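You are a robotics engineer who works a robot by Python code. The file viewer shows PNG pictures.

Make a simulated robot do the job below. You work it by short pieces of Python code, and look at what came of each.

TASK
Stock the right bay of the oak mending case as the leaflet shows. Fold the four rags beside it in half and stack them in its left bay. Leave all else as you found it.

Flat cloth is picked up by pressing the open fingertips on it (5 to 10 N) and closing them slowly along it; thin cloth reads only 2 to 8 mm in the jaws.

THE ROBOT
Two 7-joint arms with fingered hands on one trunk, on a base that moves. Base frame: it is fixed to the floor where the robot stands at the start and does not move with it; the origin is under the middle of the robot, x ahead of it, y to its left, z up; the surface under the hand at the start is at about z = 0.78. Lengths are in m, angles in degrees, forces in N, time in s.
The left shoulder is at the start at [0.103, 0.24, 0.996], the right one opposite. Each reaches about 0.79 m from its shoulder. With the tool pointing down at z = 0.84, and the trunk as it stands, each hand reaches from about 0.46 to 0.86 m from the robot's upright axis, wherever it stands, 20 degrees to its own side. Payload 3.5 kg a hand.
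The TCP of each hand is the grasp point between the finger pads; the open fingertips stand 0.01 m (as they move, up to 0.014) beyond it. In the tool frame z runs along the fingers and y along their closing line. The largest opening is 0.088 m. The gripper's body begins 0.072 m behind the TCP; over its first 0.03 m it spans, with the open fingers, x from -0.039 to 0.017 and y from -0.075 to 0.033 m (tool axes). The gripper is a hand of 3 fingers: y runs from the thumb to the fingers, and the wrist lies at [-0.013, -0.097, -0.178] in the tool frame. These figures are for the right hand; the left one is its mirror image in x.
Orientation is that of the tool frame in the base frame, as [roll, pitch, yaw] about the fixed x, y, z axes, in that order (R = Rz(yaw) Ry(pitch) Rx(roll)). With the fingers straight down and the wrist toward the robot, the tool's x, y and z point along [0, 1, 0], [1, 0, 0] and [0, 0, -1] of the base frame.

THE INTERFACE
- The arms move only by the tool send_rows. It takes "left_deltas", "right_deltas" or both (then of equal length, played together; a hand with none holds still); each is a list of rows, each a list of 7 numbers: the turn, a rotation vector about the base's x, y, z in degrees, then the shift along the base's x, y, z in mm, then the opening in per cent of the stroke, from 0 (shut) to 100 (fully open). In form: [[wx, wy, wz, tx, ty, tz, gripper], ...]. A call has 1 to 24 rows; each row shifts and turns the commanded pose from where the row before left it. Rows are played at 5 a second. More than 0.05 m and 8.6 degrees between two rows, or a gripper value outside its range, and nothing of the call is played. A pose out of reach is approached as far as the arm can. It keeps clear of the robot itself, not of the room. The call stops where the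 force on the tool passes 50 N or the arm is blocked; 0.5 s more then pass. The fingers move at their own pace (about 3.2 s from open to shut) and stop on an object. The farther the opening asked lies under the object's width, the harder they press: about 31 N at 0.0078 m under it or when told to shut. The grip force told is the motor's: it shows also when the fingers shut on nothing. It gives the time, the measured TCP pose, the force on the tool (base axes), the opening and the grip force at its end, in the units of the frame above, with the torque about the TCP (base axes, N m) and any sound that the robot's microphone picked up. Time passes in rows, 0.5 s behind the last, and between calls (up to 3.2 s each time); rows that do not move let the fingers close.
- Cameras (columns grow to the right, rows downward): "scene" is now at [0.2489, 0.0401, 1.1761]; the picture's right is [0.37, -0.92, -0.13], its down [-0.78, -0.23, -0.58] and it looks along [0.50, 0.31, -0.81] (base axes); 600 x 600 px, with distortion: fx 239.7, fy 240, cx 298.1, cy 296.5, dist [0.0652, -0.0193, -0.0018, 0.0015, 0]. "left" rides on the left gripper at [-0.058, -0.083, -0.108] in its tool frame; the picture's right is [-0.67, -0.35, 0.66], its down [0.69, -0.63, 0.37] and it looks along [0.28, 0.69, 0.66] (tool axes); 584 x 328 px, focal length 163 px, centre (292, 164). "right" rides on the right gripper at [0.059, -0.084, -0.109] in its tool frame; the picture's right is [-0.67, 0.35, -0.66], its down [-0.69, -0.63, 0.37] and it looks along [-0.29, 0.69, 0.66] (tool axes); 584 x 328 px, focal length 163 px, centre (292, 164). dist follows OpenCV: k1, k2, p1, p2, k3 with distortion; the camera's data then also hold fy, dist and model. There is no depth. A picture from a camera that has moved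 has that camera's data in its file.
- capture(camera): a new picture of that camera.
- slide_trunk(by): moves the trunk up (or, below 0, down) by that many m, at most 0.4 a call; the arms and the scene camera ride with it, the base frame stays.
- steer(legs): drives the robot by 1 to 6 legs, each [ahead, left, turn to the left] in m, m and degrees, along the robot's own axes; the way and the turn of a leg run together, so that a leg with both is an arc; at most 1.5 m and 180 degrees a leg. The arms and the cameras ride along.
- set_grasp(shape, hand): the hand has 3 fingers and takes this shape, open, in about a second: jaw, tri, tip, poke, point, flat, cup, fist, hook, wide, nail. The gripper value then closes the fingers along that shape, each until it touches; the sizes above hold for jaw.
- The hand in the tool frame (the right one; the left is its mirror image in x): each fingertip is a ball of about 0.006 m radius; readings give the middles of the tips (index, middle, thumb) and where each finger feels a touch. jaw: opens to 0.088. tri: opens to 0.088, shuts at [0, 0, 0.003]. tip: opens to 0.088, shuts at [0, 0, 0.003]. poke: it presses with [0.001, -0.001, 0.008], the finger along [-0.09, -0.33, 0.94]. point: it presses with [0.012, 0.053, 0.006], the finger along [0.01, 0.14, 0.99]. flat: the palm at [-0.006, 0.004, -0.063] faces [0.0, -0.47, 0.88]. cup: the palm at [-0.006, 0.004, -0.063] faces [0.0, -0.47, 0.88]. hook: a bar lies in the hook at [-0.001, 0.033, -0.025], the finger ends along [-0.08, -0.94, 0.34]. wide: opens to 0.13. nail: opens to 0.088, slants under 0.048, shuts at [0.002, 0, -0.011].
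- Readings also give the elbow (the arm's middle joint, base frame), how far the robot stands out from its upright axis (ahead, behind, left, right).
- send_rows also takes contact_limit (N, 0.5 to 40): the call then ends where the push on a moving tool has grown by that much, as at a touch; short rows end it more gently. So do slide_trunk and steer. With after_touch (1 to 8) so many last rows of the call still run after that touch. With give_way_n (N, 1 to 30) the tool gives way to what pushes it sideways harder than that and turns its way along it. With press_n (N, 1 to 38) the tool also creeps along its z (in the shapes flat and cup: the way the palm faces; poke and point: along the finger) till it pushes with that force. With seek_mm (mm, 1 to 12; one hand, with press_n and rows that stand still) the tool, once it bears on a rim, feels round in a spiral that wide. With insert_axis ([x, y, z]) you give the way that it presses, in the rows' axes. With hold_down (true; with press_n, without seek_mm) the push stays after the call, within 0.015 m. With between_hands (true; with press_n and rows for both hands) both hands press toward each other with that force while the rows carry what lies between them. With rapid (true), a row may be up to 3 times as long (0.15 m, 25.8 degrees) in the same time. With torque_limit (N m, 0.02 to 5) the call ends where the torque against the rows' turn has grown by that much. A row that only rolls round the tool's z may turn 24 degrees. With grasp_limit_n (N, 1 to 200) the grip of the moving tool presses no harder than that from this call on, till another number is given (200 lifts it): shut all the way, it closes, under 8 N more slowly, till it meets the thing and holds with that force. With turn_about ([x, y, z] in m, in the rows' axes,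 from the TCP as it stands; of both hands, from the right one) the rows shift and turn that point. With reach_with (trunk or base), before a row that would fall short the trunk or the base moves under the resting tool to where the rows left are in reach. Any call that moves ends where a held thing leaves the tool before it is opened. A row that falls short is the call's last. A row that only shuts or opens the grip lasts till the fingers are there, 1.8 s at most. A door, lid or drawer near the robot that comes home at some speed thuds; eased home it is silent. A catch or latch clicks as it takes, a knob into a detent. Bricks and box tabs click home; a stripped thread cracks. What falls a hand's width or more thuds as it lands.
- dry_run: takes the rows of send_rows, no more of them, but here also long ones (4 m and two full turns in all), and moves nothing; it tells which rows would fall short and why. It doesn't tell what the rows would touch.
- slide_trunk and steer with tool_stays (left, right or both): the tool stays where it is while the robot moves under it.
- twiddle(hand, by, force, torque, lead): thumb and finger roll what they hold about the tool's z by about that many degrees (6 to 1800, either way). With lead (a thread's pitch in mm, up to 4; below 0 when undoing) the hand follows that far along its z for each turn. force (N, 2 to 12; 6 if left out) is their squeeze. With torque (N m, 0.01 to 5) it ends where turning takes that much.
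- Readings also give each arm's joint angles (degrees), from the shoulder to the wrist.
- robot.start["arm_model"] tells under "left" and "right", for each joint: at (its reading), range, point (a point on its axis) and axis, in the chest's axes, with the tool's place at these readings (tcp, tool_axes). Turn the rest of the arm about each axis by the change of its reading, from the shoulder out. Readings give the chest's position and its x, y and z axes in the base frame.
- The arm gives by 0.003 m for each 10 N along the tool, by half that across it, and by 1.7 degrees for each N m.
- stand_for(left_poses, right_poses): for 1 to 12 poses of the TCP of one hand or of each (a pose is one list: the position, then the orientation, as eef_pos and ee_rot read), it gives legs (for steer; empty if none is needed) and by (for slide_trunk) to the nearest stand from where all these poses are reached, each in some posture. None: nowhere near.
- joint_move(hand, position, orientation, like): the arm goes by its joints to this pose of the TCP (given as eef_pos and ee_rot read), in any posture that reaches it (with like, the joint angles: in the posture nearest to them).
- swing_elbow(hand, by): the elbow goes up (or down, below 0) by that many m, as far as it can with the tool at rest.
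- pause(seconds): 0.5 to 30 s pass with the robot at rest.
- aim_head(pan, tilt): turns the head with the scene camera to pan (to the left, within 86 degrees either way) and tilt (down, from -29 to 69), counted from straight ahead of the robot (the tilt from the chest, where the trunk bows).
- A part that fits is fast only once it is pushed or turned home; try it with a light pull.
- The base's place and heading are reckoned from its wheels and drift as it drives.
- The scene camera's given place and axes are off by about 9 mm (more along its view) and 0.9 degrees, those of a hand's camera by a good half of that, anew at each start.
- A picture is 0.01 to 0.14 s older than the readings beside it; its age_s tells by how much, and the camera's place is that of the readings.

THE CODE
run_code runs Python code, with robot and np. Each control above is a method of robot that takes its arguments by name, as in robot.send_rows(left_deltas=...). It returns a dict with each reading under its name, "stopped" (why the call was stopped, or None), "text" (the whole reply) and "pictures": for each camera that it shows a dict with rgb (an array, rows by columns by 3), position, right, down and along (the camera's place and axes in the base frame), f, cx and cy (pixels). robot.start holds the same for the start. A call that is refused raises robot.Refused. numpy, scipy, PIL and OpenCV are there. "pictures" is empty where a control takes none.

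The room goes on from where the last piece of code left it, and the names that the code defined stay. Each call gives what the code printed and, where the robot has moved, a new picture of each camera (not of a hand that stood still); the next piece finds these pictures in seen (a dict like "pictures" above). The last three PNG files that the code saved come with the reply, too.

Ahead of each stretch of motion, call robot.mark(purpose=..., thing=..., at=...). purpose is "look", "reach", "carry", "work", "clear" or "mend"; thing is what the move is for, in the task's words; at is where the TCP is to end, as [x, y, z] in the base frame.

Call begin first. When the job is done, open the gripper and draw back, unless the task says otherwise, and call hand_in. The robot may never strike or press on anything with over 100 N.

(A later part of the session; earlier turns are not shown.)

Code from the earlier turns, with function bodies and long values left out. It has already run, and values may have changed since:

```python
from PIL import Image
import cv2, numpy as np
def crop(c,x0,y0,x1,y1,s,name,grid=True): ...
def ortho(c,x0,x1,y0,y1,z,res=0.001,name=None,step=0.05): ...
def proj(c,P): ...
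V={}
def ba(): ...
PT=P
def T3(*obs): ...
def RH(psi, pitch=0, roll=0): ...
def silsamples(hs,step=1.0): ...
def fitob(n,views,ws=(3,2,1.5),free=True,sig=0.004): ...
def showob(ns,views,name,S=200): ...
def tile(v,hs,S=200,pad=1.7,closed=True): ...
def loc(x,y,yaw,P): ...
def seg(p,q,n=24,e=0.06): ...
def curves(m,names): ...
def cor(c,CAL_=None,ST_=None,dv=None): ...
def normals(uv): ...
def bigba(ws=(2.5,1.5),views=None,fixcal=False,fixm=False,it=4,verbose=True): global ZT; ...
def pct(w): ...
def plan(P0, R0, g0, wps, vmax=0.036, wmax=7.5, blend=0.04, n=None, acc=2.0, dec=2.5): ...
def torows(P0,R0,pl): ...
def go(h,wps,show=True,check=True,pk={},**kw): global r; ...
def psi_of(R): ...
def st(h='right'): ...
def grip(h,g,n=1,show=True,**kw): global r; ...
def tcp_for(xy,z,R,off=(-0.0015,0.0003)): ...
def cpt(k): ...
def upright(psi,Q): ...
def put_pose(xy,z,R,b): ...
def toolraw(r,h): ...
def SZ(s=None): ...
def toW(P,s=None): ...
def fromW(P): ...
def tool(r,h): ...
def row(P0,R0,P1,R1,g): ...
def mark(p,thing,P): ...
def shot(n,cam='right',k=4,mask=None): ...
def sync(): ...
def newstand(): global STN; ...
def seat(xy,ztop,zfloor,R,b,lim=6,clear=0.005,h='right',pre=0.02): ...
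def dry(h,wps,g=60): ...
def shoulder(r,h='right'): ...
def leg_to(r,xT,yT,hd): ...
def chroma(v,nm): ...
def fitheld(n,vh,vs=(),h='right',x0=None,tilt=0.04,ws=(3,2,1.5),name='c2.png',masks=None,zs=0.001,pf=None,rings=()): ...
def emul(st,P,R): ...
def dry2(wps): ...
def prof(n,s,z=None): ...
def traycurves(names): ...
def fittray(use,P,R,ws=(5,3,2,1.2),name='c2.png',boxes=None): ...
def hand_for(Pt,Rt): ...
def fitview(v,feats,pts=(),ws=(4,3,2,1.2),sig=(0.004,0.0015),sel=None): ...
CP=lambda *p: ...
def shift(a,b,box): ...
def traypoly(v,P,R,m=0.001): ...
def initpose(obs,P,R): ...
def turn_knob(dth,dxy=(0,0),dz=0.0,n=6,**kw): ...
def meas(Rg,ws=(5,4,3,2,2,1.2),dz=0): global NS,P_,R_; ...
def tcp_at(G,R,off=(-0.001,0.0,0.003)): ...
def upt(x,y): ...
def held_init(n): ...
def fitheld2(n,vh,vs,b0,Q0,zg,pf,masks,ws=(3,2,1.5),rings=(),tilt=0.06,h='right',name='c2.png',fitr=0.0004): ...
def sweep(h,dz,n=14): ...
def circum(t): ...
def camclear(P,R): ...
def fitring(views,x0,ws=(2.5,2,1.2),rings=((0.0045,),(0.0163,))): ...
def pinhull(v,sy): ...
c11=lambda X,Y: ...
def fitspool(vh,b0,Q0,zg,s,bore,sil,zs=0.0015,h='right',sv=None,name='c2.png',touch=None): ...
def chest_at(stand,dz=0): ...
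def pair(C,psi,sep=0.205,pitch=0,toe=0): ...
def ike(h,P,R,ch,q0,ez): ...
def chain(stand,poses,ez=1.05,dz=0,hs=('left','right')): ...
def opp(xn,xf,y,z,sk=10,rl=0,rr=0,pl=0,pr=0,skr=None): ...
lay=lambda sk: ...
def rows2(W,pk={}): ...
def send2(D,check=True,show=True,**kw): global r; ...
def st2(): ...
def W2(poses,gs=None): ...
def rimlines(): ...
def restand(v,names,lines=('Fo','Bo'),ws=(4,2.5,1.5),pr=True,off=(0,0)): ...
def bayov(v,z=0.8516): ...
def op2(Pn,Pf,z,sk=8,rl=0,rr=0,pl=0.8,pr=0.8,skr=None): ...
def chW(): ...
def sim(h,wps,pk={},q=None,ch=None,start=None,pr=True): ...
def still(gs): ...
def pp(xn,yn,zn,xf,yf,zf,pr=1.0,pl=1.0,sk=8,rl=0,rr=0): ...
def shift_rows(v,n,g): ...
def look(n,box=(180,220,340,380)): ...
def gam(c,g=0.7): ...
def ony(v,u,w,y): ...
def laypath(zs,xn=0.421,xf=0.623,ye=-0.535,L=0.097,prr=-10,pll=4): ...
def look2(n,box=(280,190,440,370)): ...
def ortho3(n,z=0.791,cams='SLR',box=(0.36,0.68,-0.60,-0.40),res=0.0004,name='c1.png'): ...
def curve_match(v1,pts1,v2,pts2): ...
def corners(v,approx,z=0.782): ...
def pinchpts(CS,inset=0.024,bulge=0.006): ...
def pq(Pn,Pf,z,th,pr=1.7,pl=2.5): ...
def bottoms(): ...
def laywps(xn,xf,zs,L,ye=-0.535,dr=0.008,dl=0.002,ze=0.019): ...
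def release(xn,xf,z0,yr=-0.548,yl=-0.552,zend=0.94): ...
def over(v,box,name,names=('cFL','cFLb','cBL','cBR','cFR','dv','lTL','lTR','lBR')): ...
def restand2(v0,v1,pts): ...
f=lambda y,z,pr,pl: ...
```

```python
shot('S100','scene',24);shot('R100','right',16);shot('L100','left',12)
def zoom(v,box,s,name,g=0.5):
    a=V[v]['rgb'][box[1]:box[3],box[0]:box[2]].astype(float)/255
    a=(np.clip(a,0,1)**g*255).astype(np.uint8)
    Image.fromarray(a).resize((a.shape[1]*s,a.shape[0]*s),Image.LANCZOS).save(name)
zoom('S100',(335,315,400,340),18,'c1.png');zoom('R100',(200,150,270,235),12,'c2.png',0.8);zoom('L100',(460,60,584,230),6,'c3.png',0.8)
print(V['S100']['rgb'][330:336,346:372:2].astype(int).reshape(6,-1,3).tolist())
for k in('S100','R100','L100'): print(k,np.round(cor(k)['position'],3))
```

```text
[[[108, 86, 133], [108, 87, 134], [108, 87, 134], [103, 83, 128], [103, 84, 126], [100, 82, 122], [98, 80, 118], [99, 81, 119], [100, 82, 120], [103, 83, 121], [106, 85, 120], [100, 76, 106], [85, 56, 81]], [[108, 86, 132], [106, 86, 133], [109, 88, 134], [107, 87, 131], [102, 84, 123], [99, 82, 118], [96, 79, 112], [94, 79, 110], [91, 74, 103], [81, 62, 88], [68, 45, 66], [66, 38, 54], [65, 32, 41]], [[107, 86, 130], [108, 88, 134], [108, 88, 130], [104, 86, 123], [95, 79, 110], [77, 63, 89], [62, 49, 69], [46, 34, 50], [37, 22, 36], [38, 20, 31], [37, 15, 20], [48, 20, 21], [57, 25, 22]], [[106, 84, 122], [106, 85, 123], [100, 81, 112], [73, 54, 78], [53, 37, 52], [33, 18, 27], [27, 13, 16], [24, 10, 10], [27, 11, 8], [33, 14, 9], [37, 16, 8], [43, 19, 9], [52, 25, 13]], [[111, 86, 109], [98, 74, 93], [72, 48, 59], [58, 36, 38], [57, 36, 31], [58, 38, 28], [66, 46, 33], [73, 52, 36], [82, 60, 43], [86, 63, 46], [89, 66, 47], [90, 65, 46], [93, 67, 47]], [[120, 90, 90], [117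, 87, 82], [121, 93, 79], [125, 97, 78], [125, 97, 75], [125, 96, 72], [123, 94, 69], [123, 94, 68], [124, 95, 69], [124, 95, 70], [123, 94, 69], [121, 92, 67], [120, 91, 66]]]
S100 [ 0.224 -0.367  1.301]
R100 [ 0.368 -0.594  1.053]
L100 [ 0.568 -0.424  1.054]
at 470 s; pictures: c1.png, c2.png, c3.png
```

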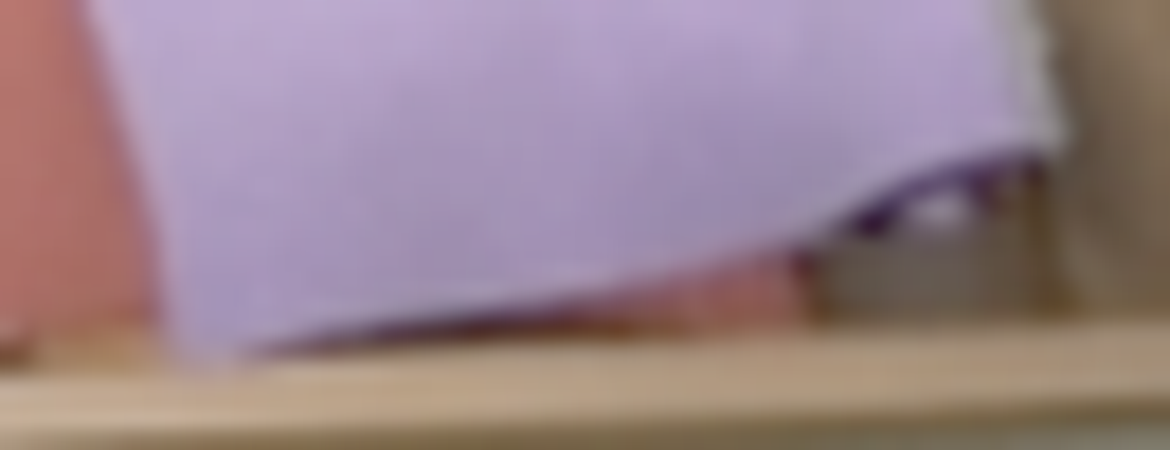

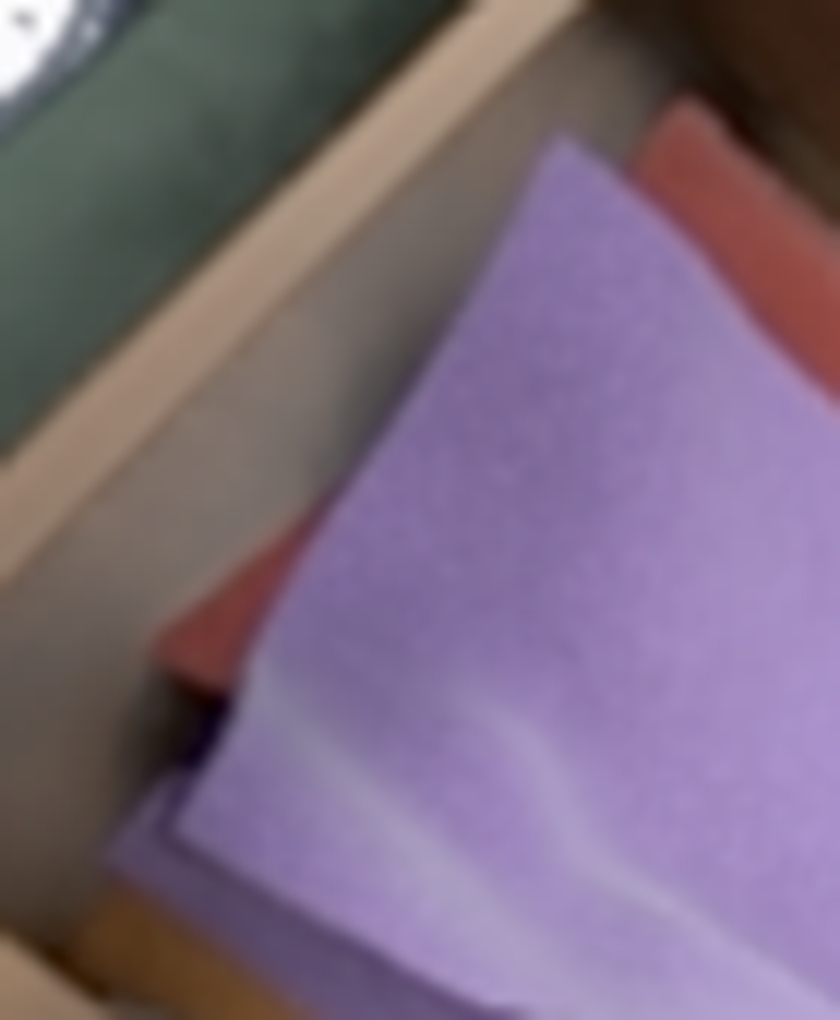

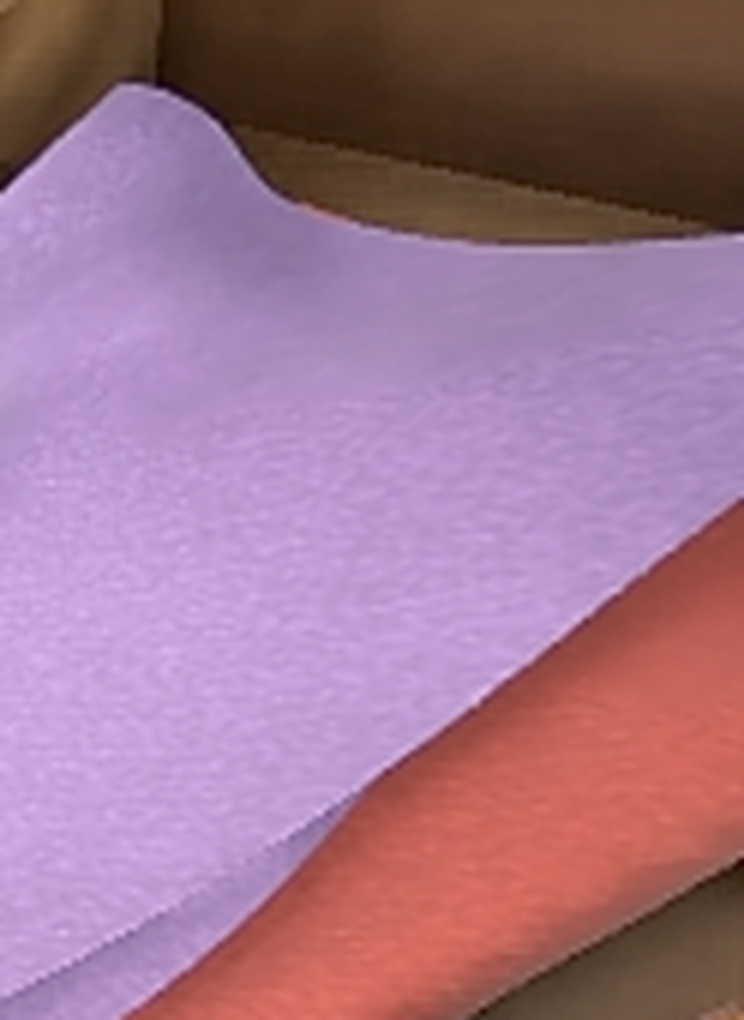

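```python
W={'left':[(np.array([0.60,-0.46,0.985]),RH(-88,2),75),(np.array([0.51,-0.21,1.02]),RH(-75,0),100)],
   'right':[(np.array([0.424,-0.505,0.985]),RH(90,-3),75),(np.array([0.41,-0.46,1.045]),RH(88,0),100)]}
D=rows2(W,dict(vmax=0.03,blend=0.04));print(len(D['left_deltas']))
t=robot.dry_run(**D)['text'];print(t)
if t.startswith('every row is in reach'):
    mark('clear','mending case',W['right'][-1][0]);send2(D,check=False)
    shot('S101','scene',8);shot('L101','left');shot('R101','right')
    crop(V['S101'],290,60,530,370,4,'c1.png');crop(V['L101'],130,0,480,260,3,'c2.png');crop(gam(V['R101']),50,100,400,328,3,'c3.png')
```

```text
14
every row is in reach
left fingertips at the last pose, as now bent (base frame): [[0.565, -0.026, 1.016], [0.577, -0.018, 1.015], [0.536, 0.021, 1.017]]
right fingertips at the last pose, as now bent (base frame): [[0.54, -0.247, 1.042], [0.553, -0.241, 1.042], [0.564, -0.297, 1.043]]
l P [ 0.5105 -0.2107  1.0194] psi -75.4 z [-0.003 -0.001 -1.   ] F [-0.6 -1.2  1.9] w 0.0874 gf 0.0 q [ 42.  80. -16. 125. 126. -84.  13.] elb [0.351 0.119 1.114]
r P [ 0.4094 -0.4601  1.0447] psi 88.1 z [-0.005  0.    -1.   ] F [ 1.2 -0.4  1.7] w 0.0868 gf 0.0 q [ 82.  55. -50. 121. 132. -83.   7.] elb [ 0.301 -0.809  1.145]
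t 473.6 stop None trunk [-0.217, 0.238] base [  0.0676  -0.3485 -11.8   ]
  >> left joints allow a turn about the tool's z of: [60.0, -100.0]
  >> right joints allow a turn about the tool's z of: [170.0, -50.0]
at 474 s; pictures: scene, right, left, c1.png, c2.png, c3.png
```

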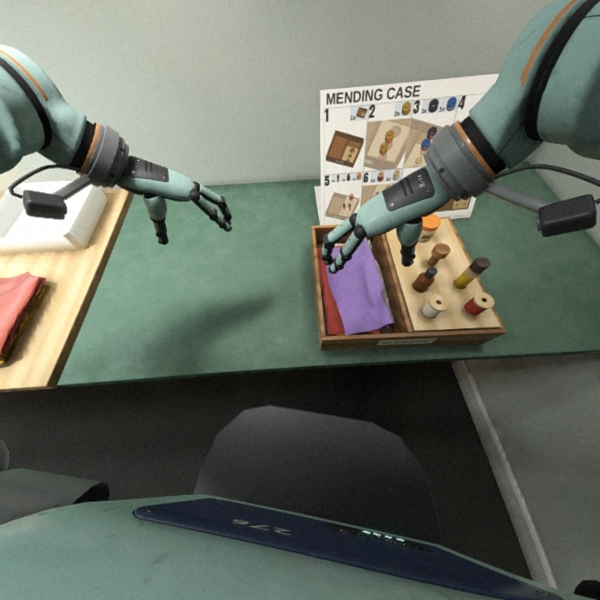

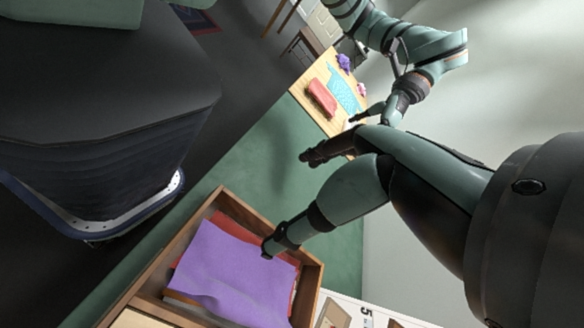

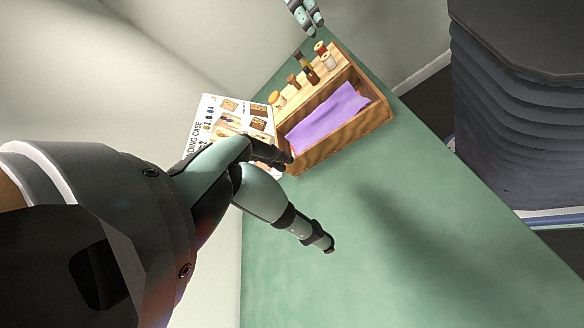

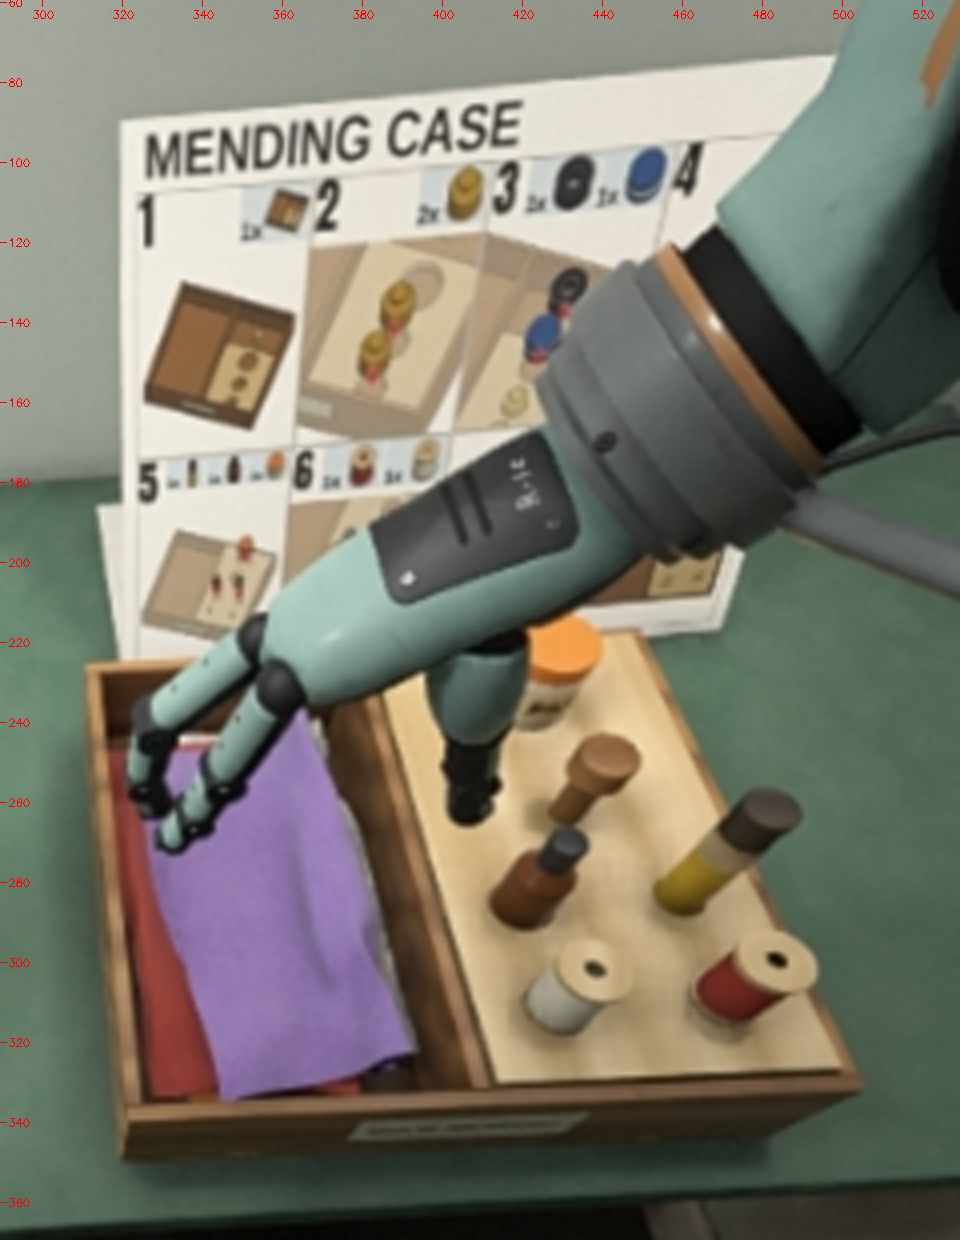

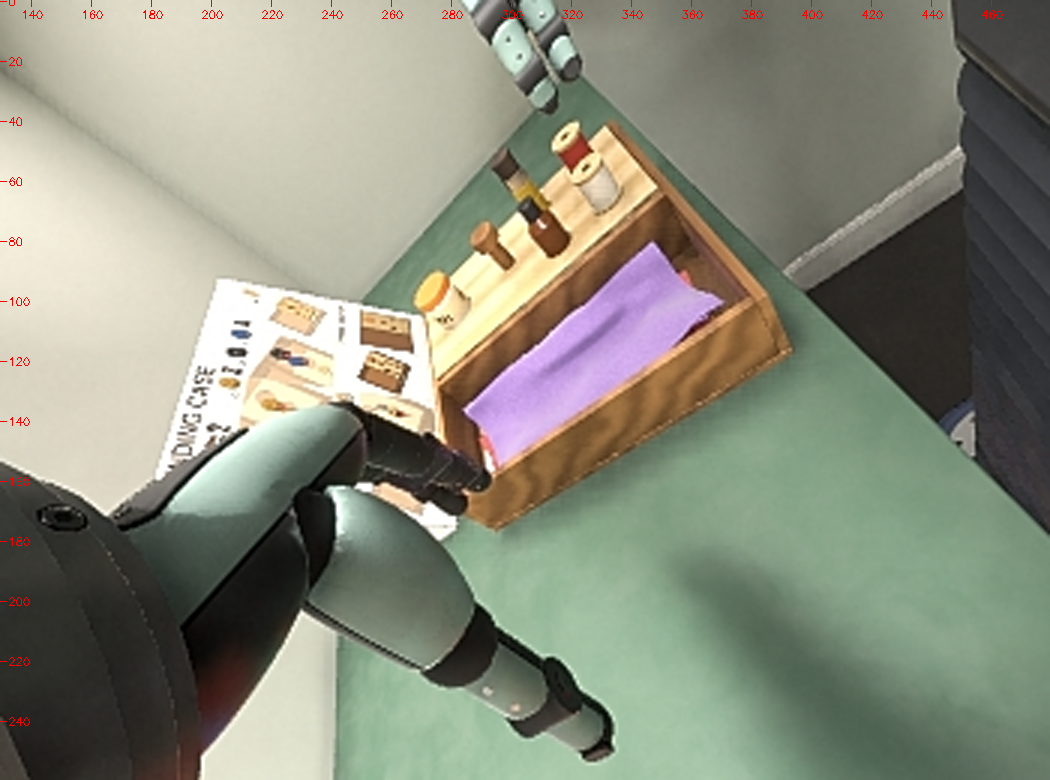

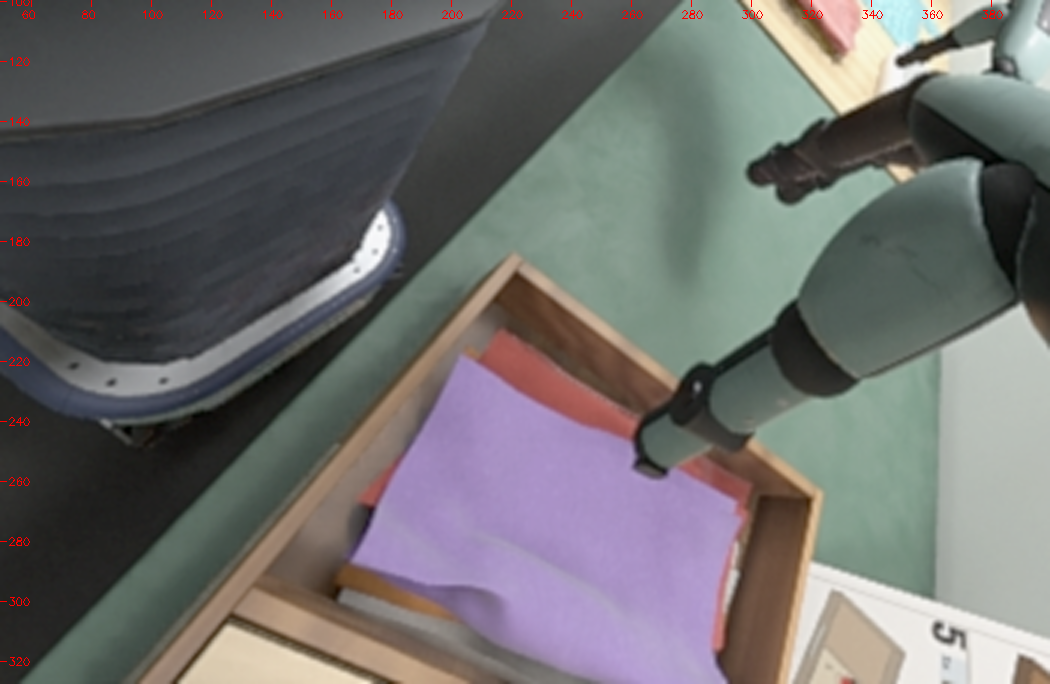

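```python
def leaf(v,name,res=0.0003):
    c=cor(v);TL,TR,BR=PT['lTL'],PT['lTR'],PT['lBR'];ex=TR-TL;ey=BR-TR
    w,h=int(np.linalg.norm(ex)/res),int(np.linalg.norm(ey)/res)
    a,b=np.meshgrid(np.linspace(0,1,w),np.linspace(0,1,h));P=TL+a[...,None]*ex+b[...,None]*ey
    u=proj(c,P.reshape(-1,3)).reshape(h,w,2).astype(np.float32)
    Image.fromarray(cv2.remap(V[v]['rgb'],u[...,0],u[...,1],cv2.INTER_CUBIC)).save(name)
print([k for k in V][:60])
leaf('S97','c1.png');leaf('L99','c2.png')
ortho(cor('S101'),0.34,0.72,-0.86,-0.38,0.853,0.0005,'c3.png',step=0.04)
```

```text
['S0', 'R0', 'L0', 'S1', 'S2', 'R2', 'R1', 'L1', 'S3', 'R3', 'L3', 'S4', 'R5', 'S5', 'R6', 'R7', 'S7', 'R8', 'S8', 'R9', 'S9', 'R10', 'S10', 'R11', 'S11', 'R12', 'R13', 'S13', 'R14', 'R15', 'S15', 'R16', 'S16', 'R17', 'S17', 'R18', 'S18', 'R19', 'S19', 'R20', 'S20', 'R21', 'S21', 'R21c', 'S21c', 'R22', 'S22', 'R23', 'S23', 'R24', 'S24', 'R25', 'S25', 'R26', 'S26', 'R27', 'S27', 'R28', 'S28', 'R29']
at 474 s; pictures: c1.png, c2.png, c3.png
```

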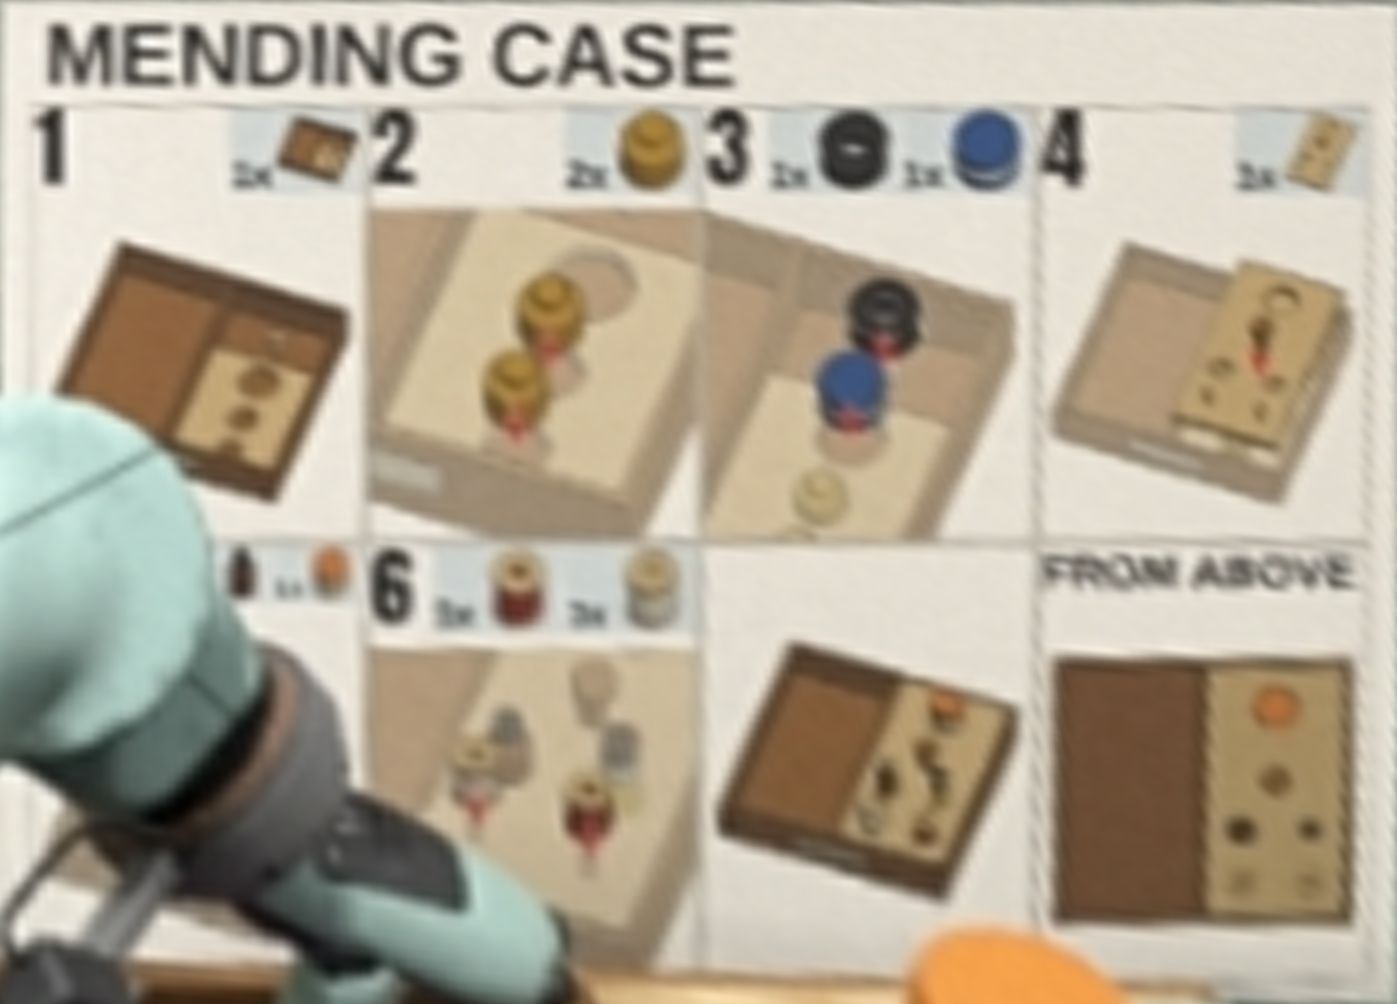

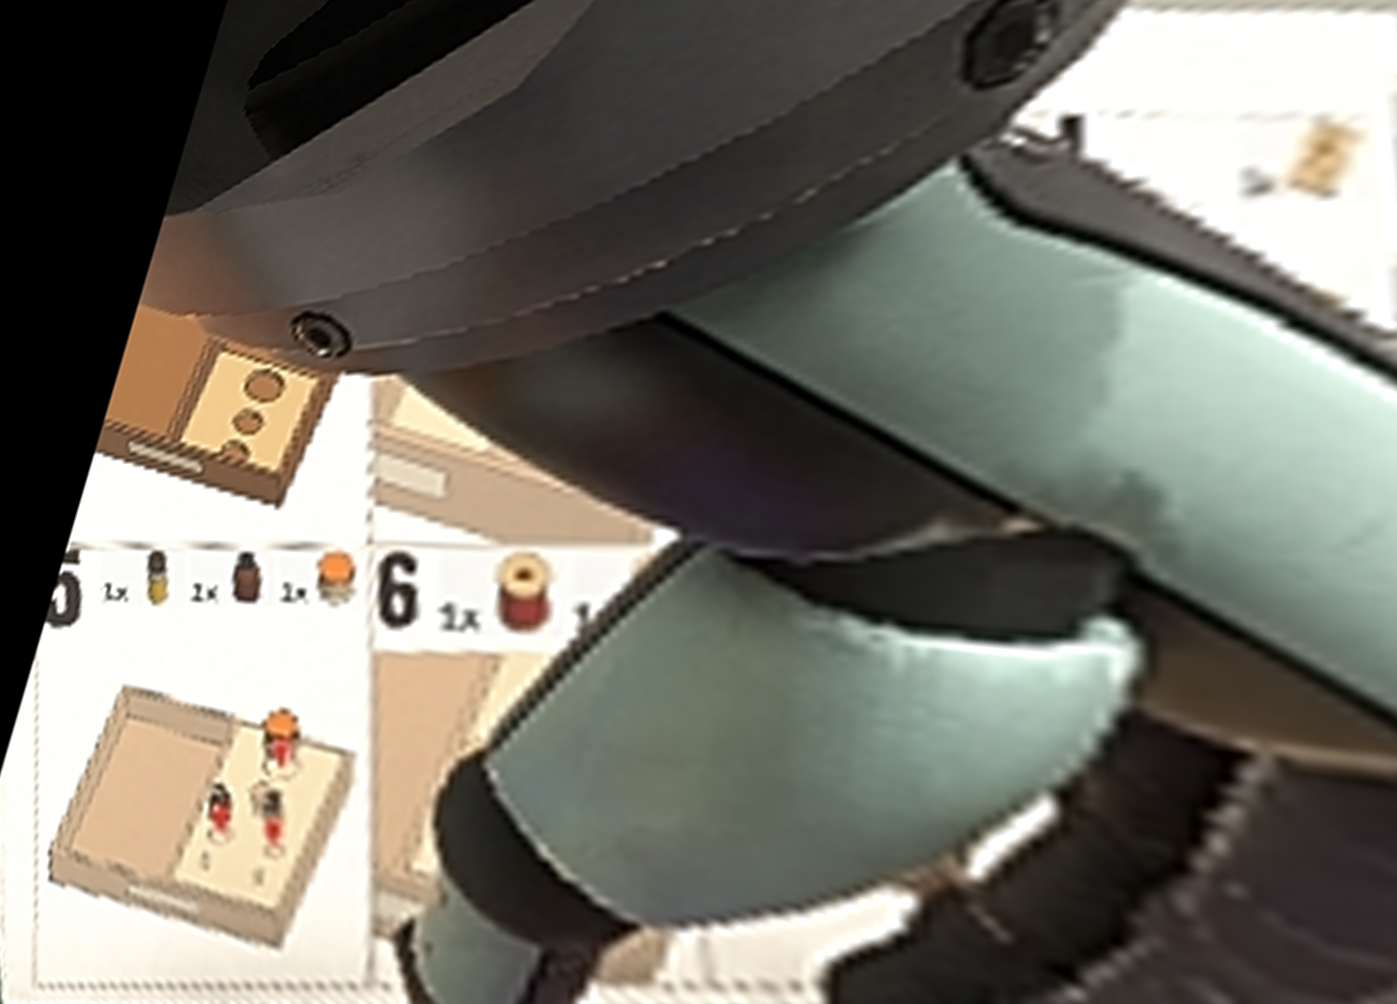

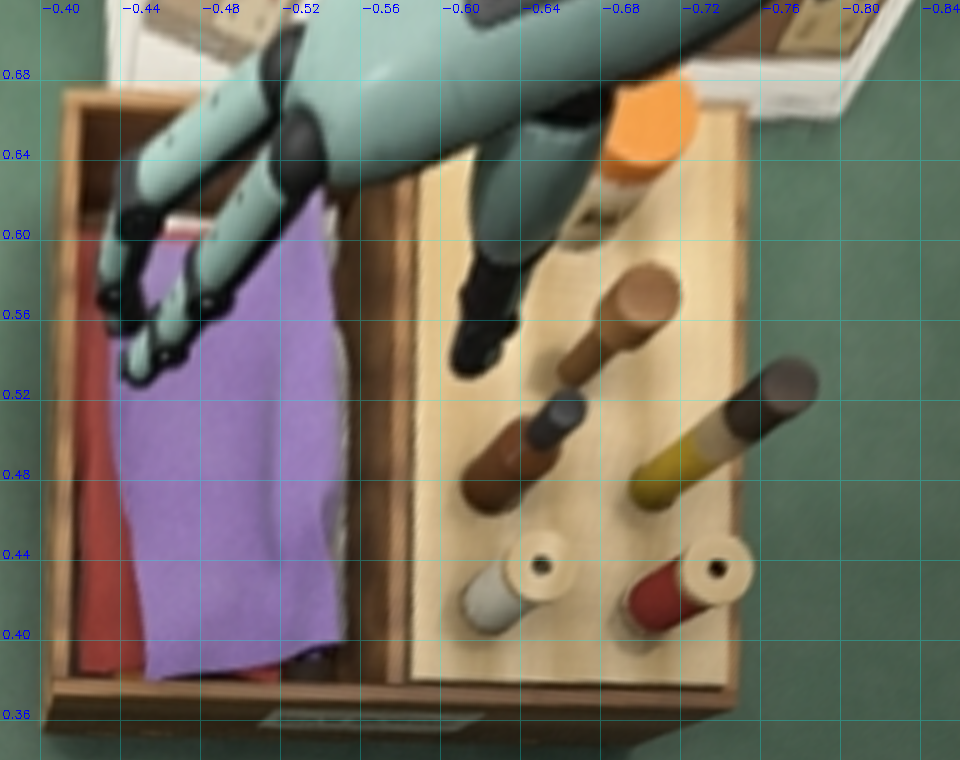

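Request:
hand_in()

```text
Handed in.
```

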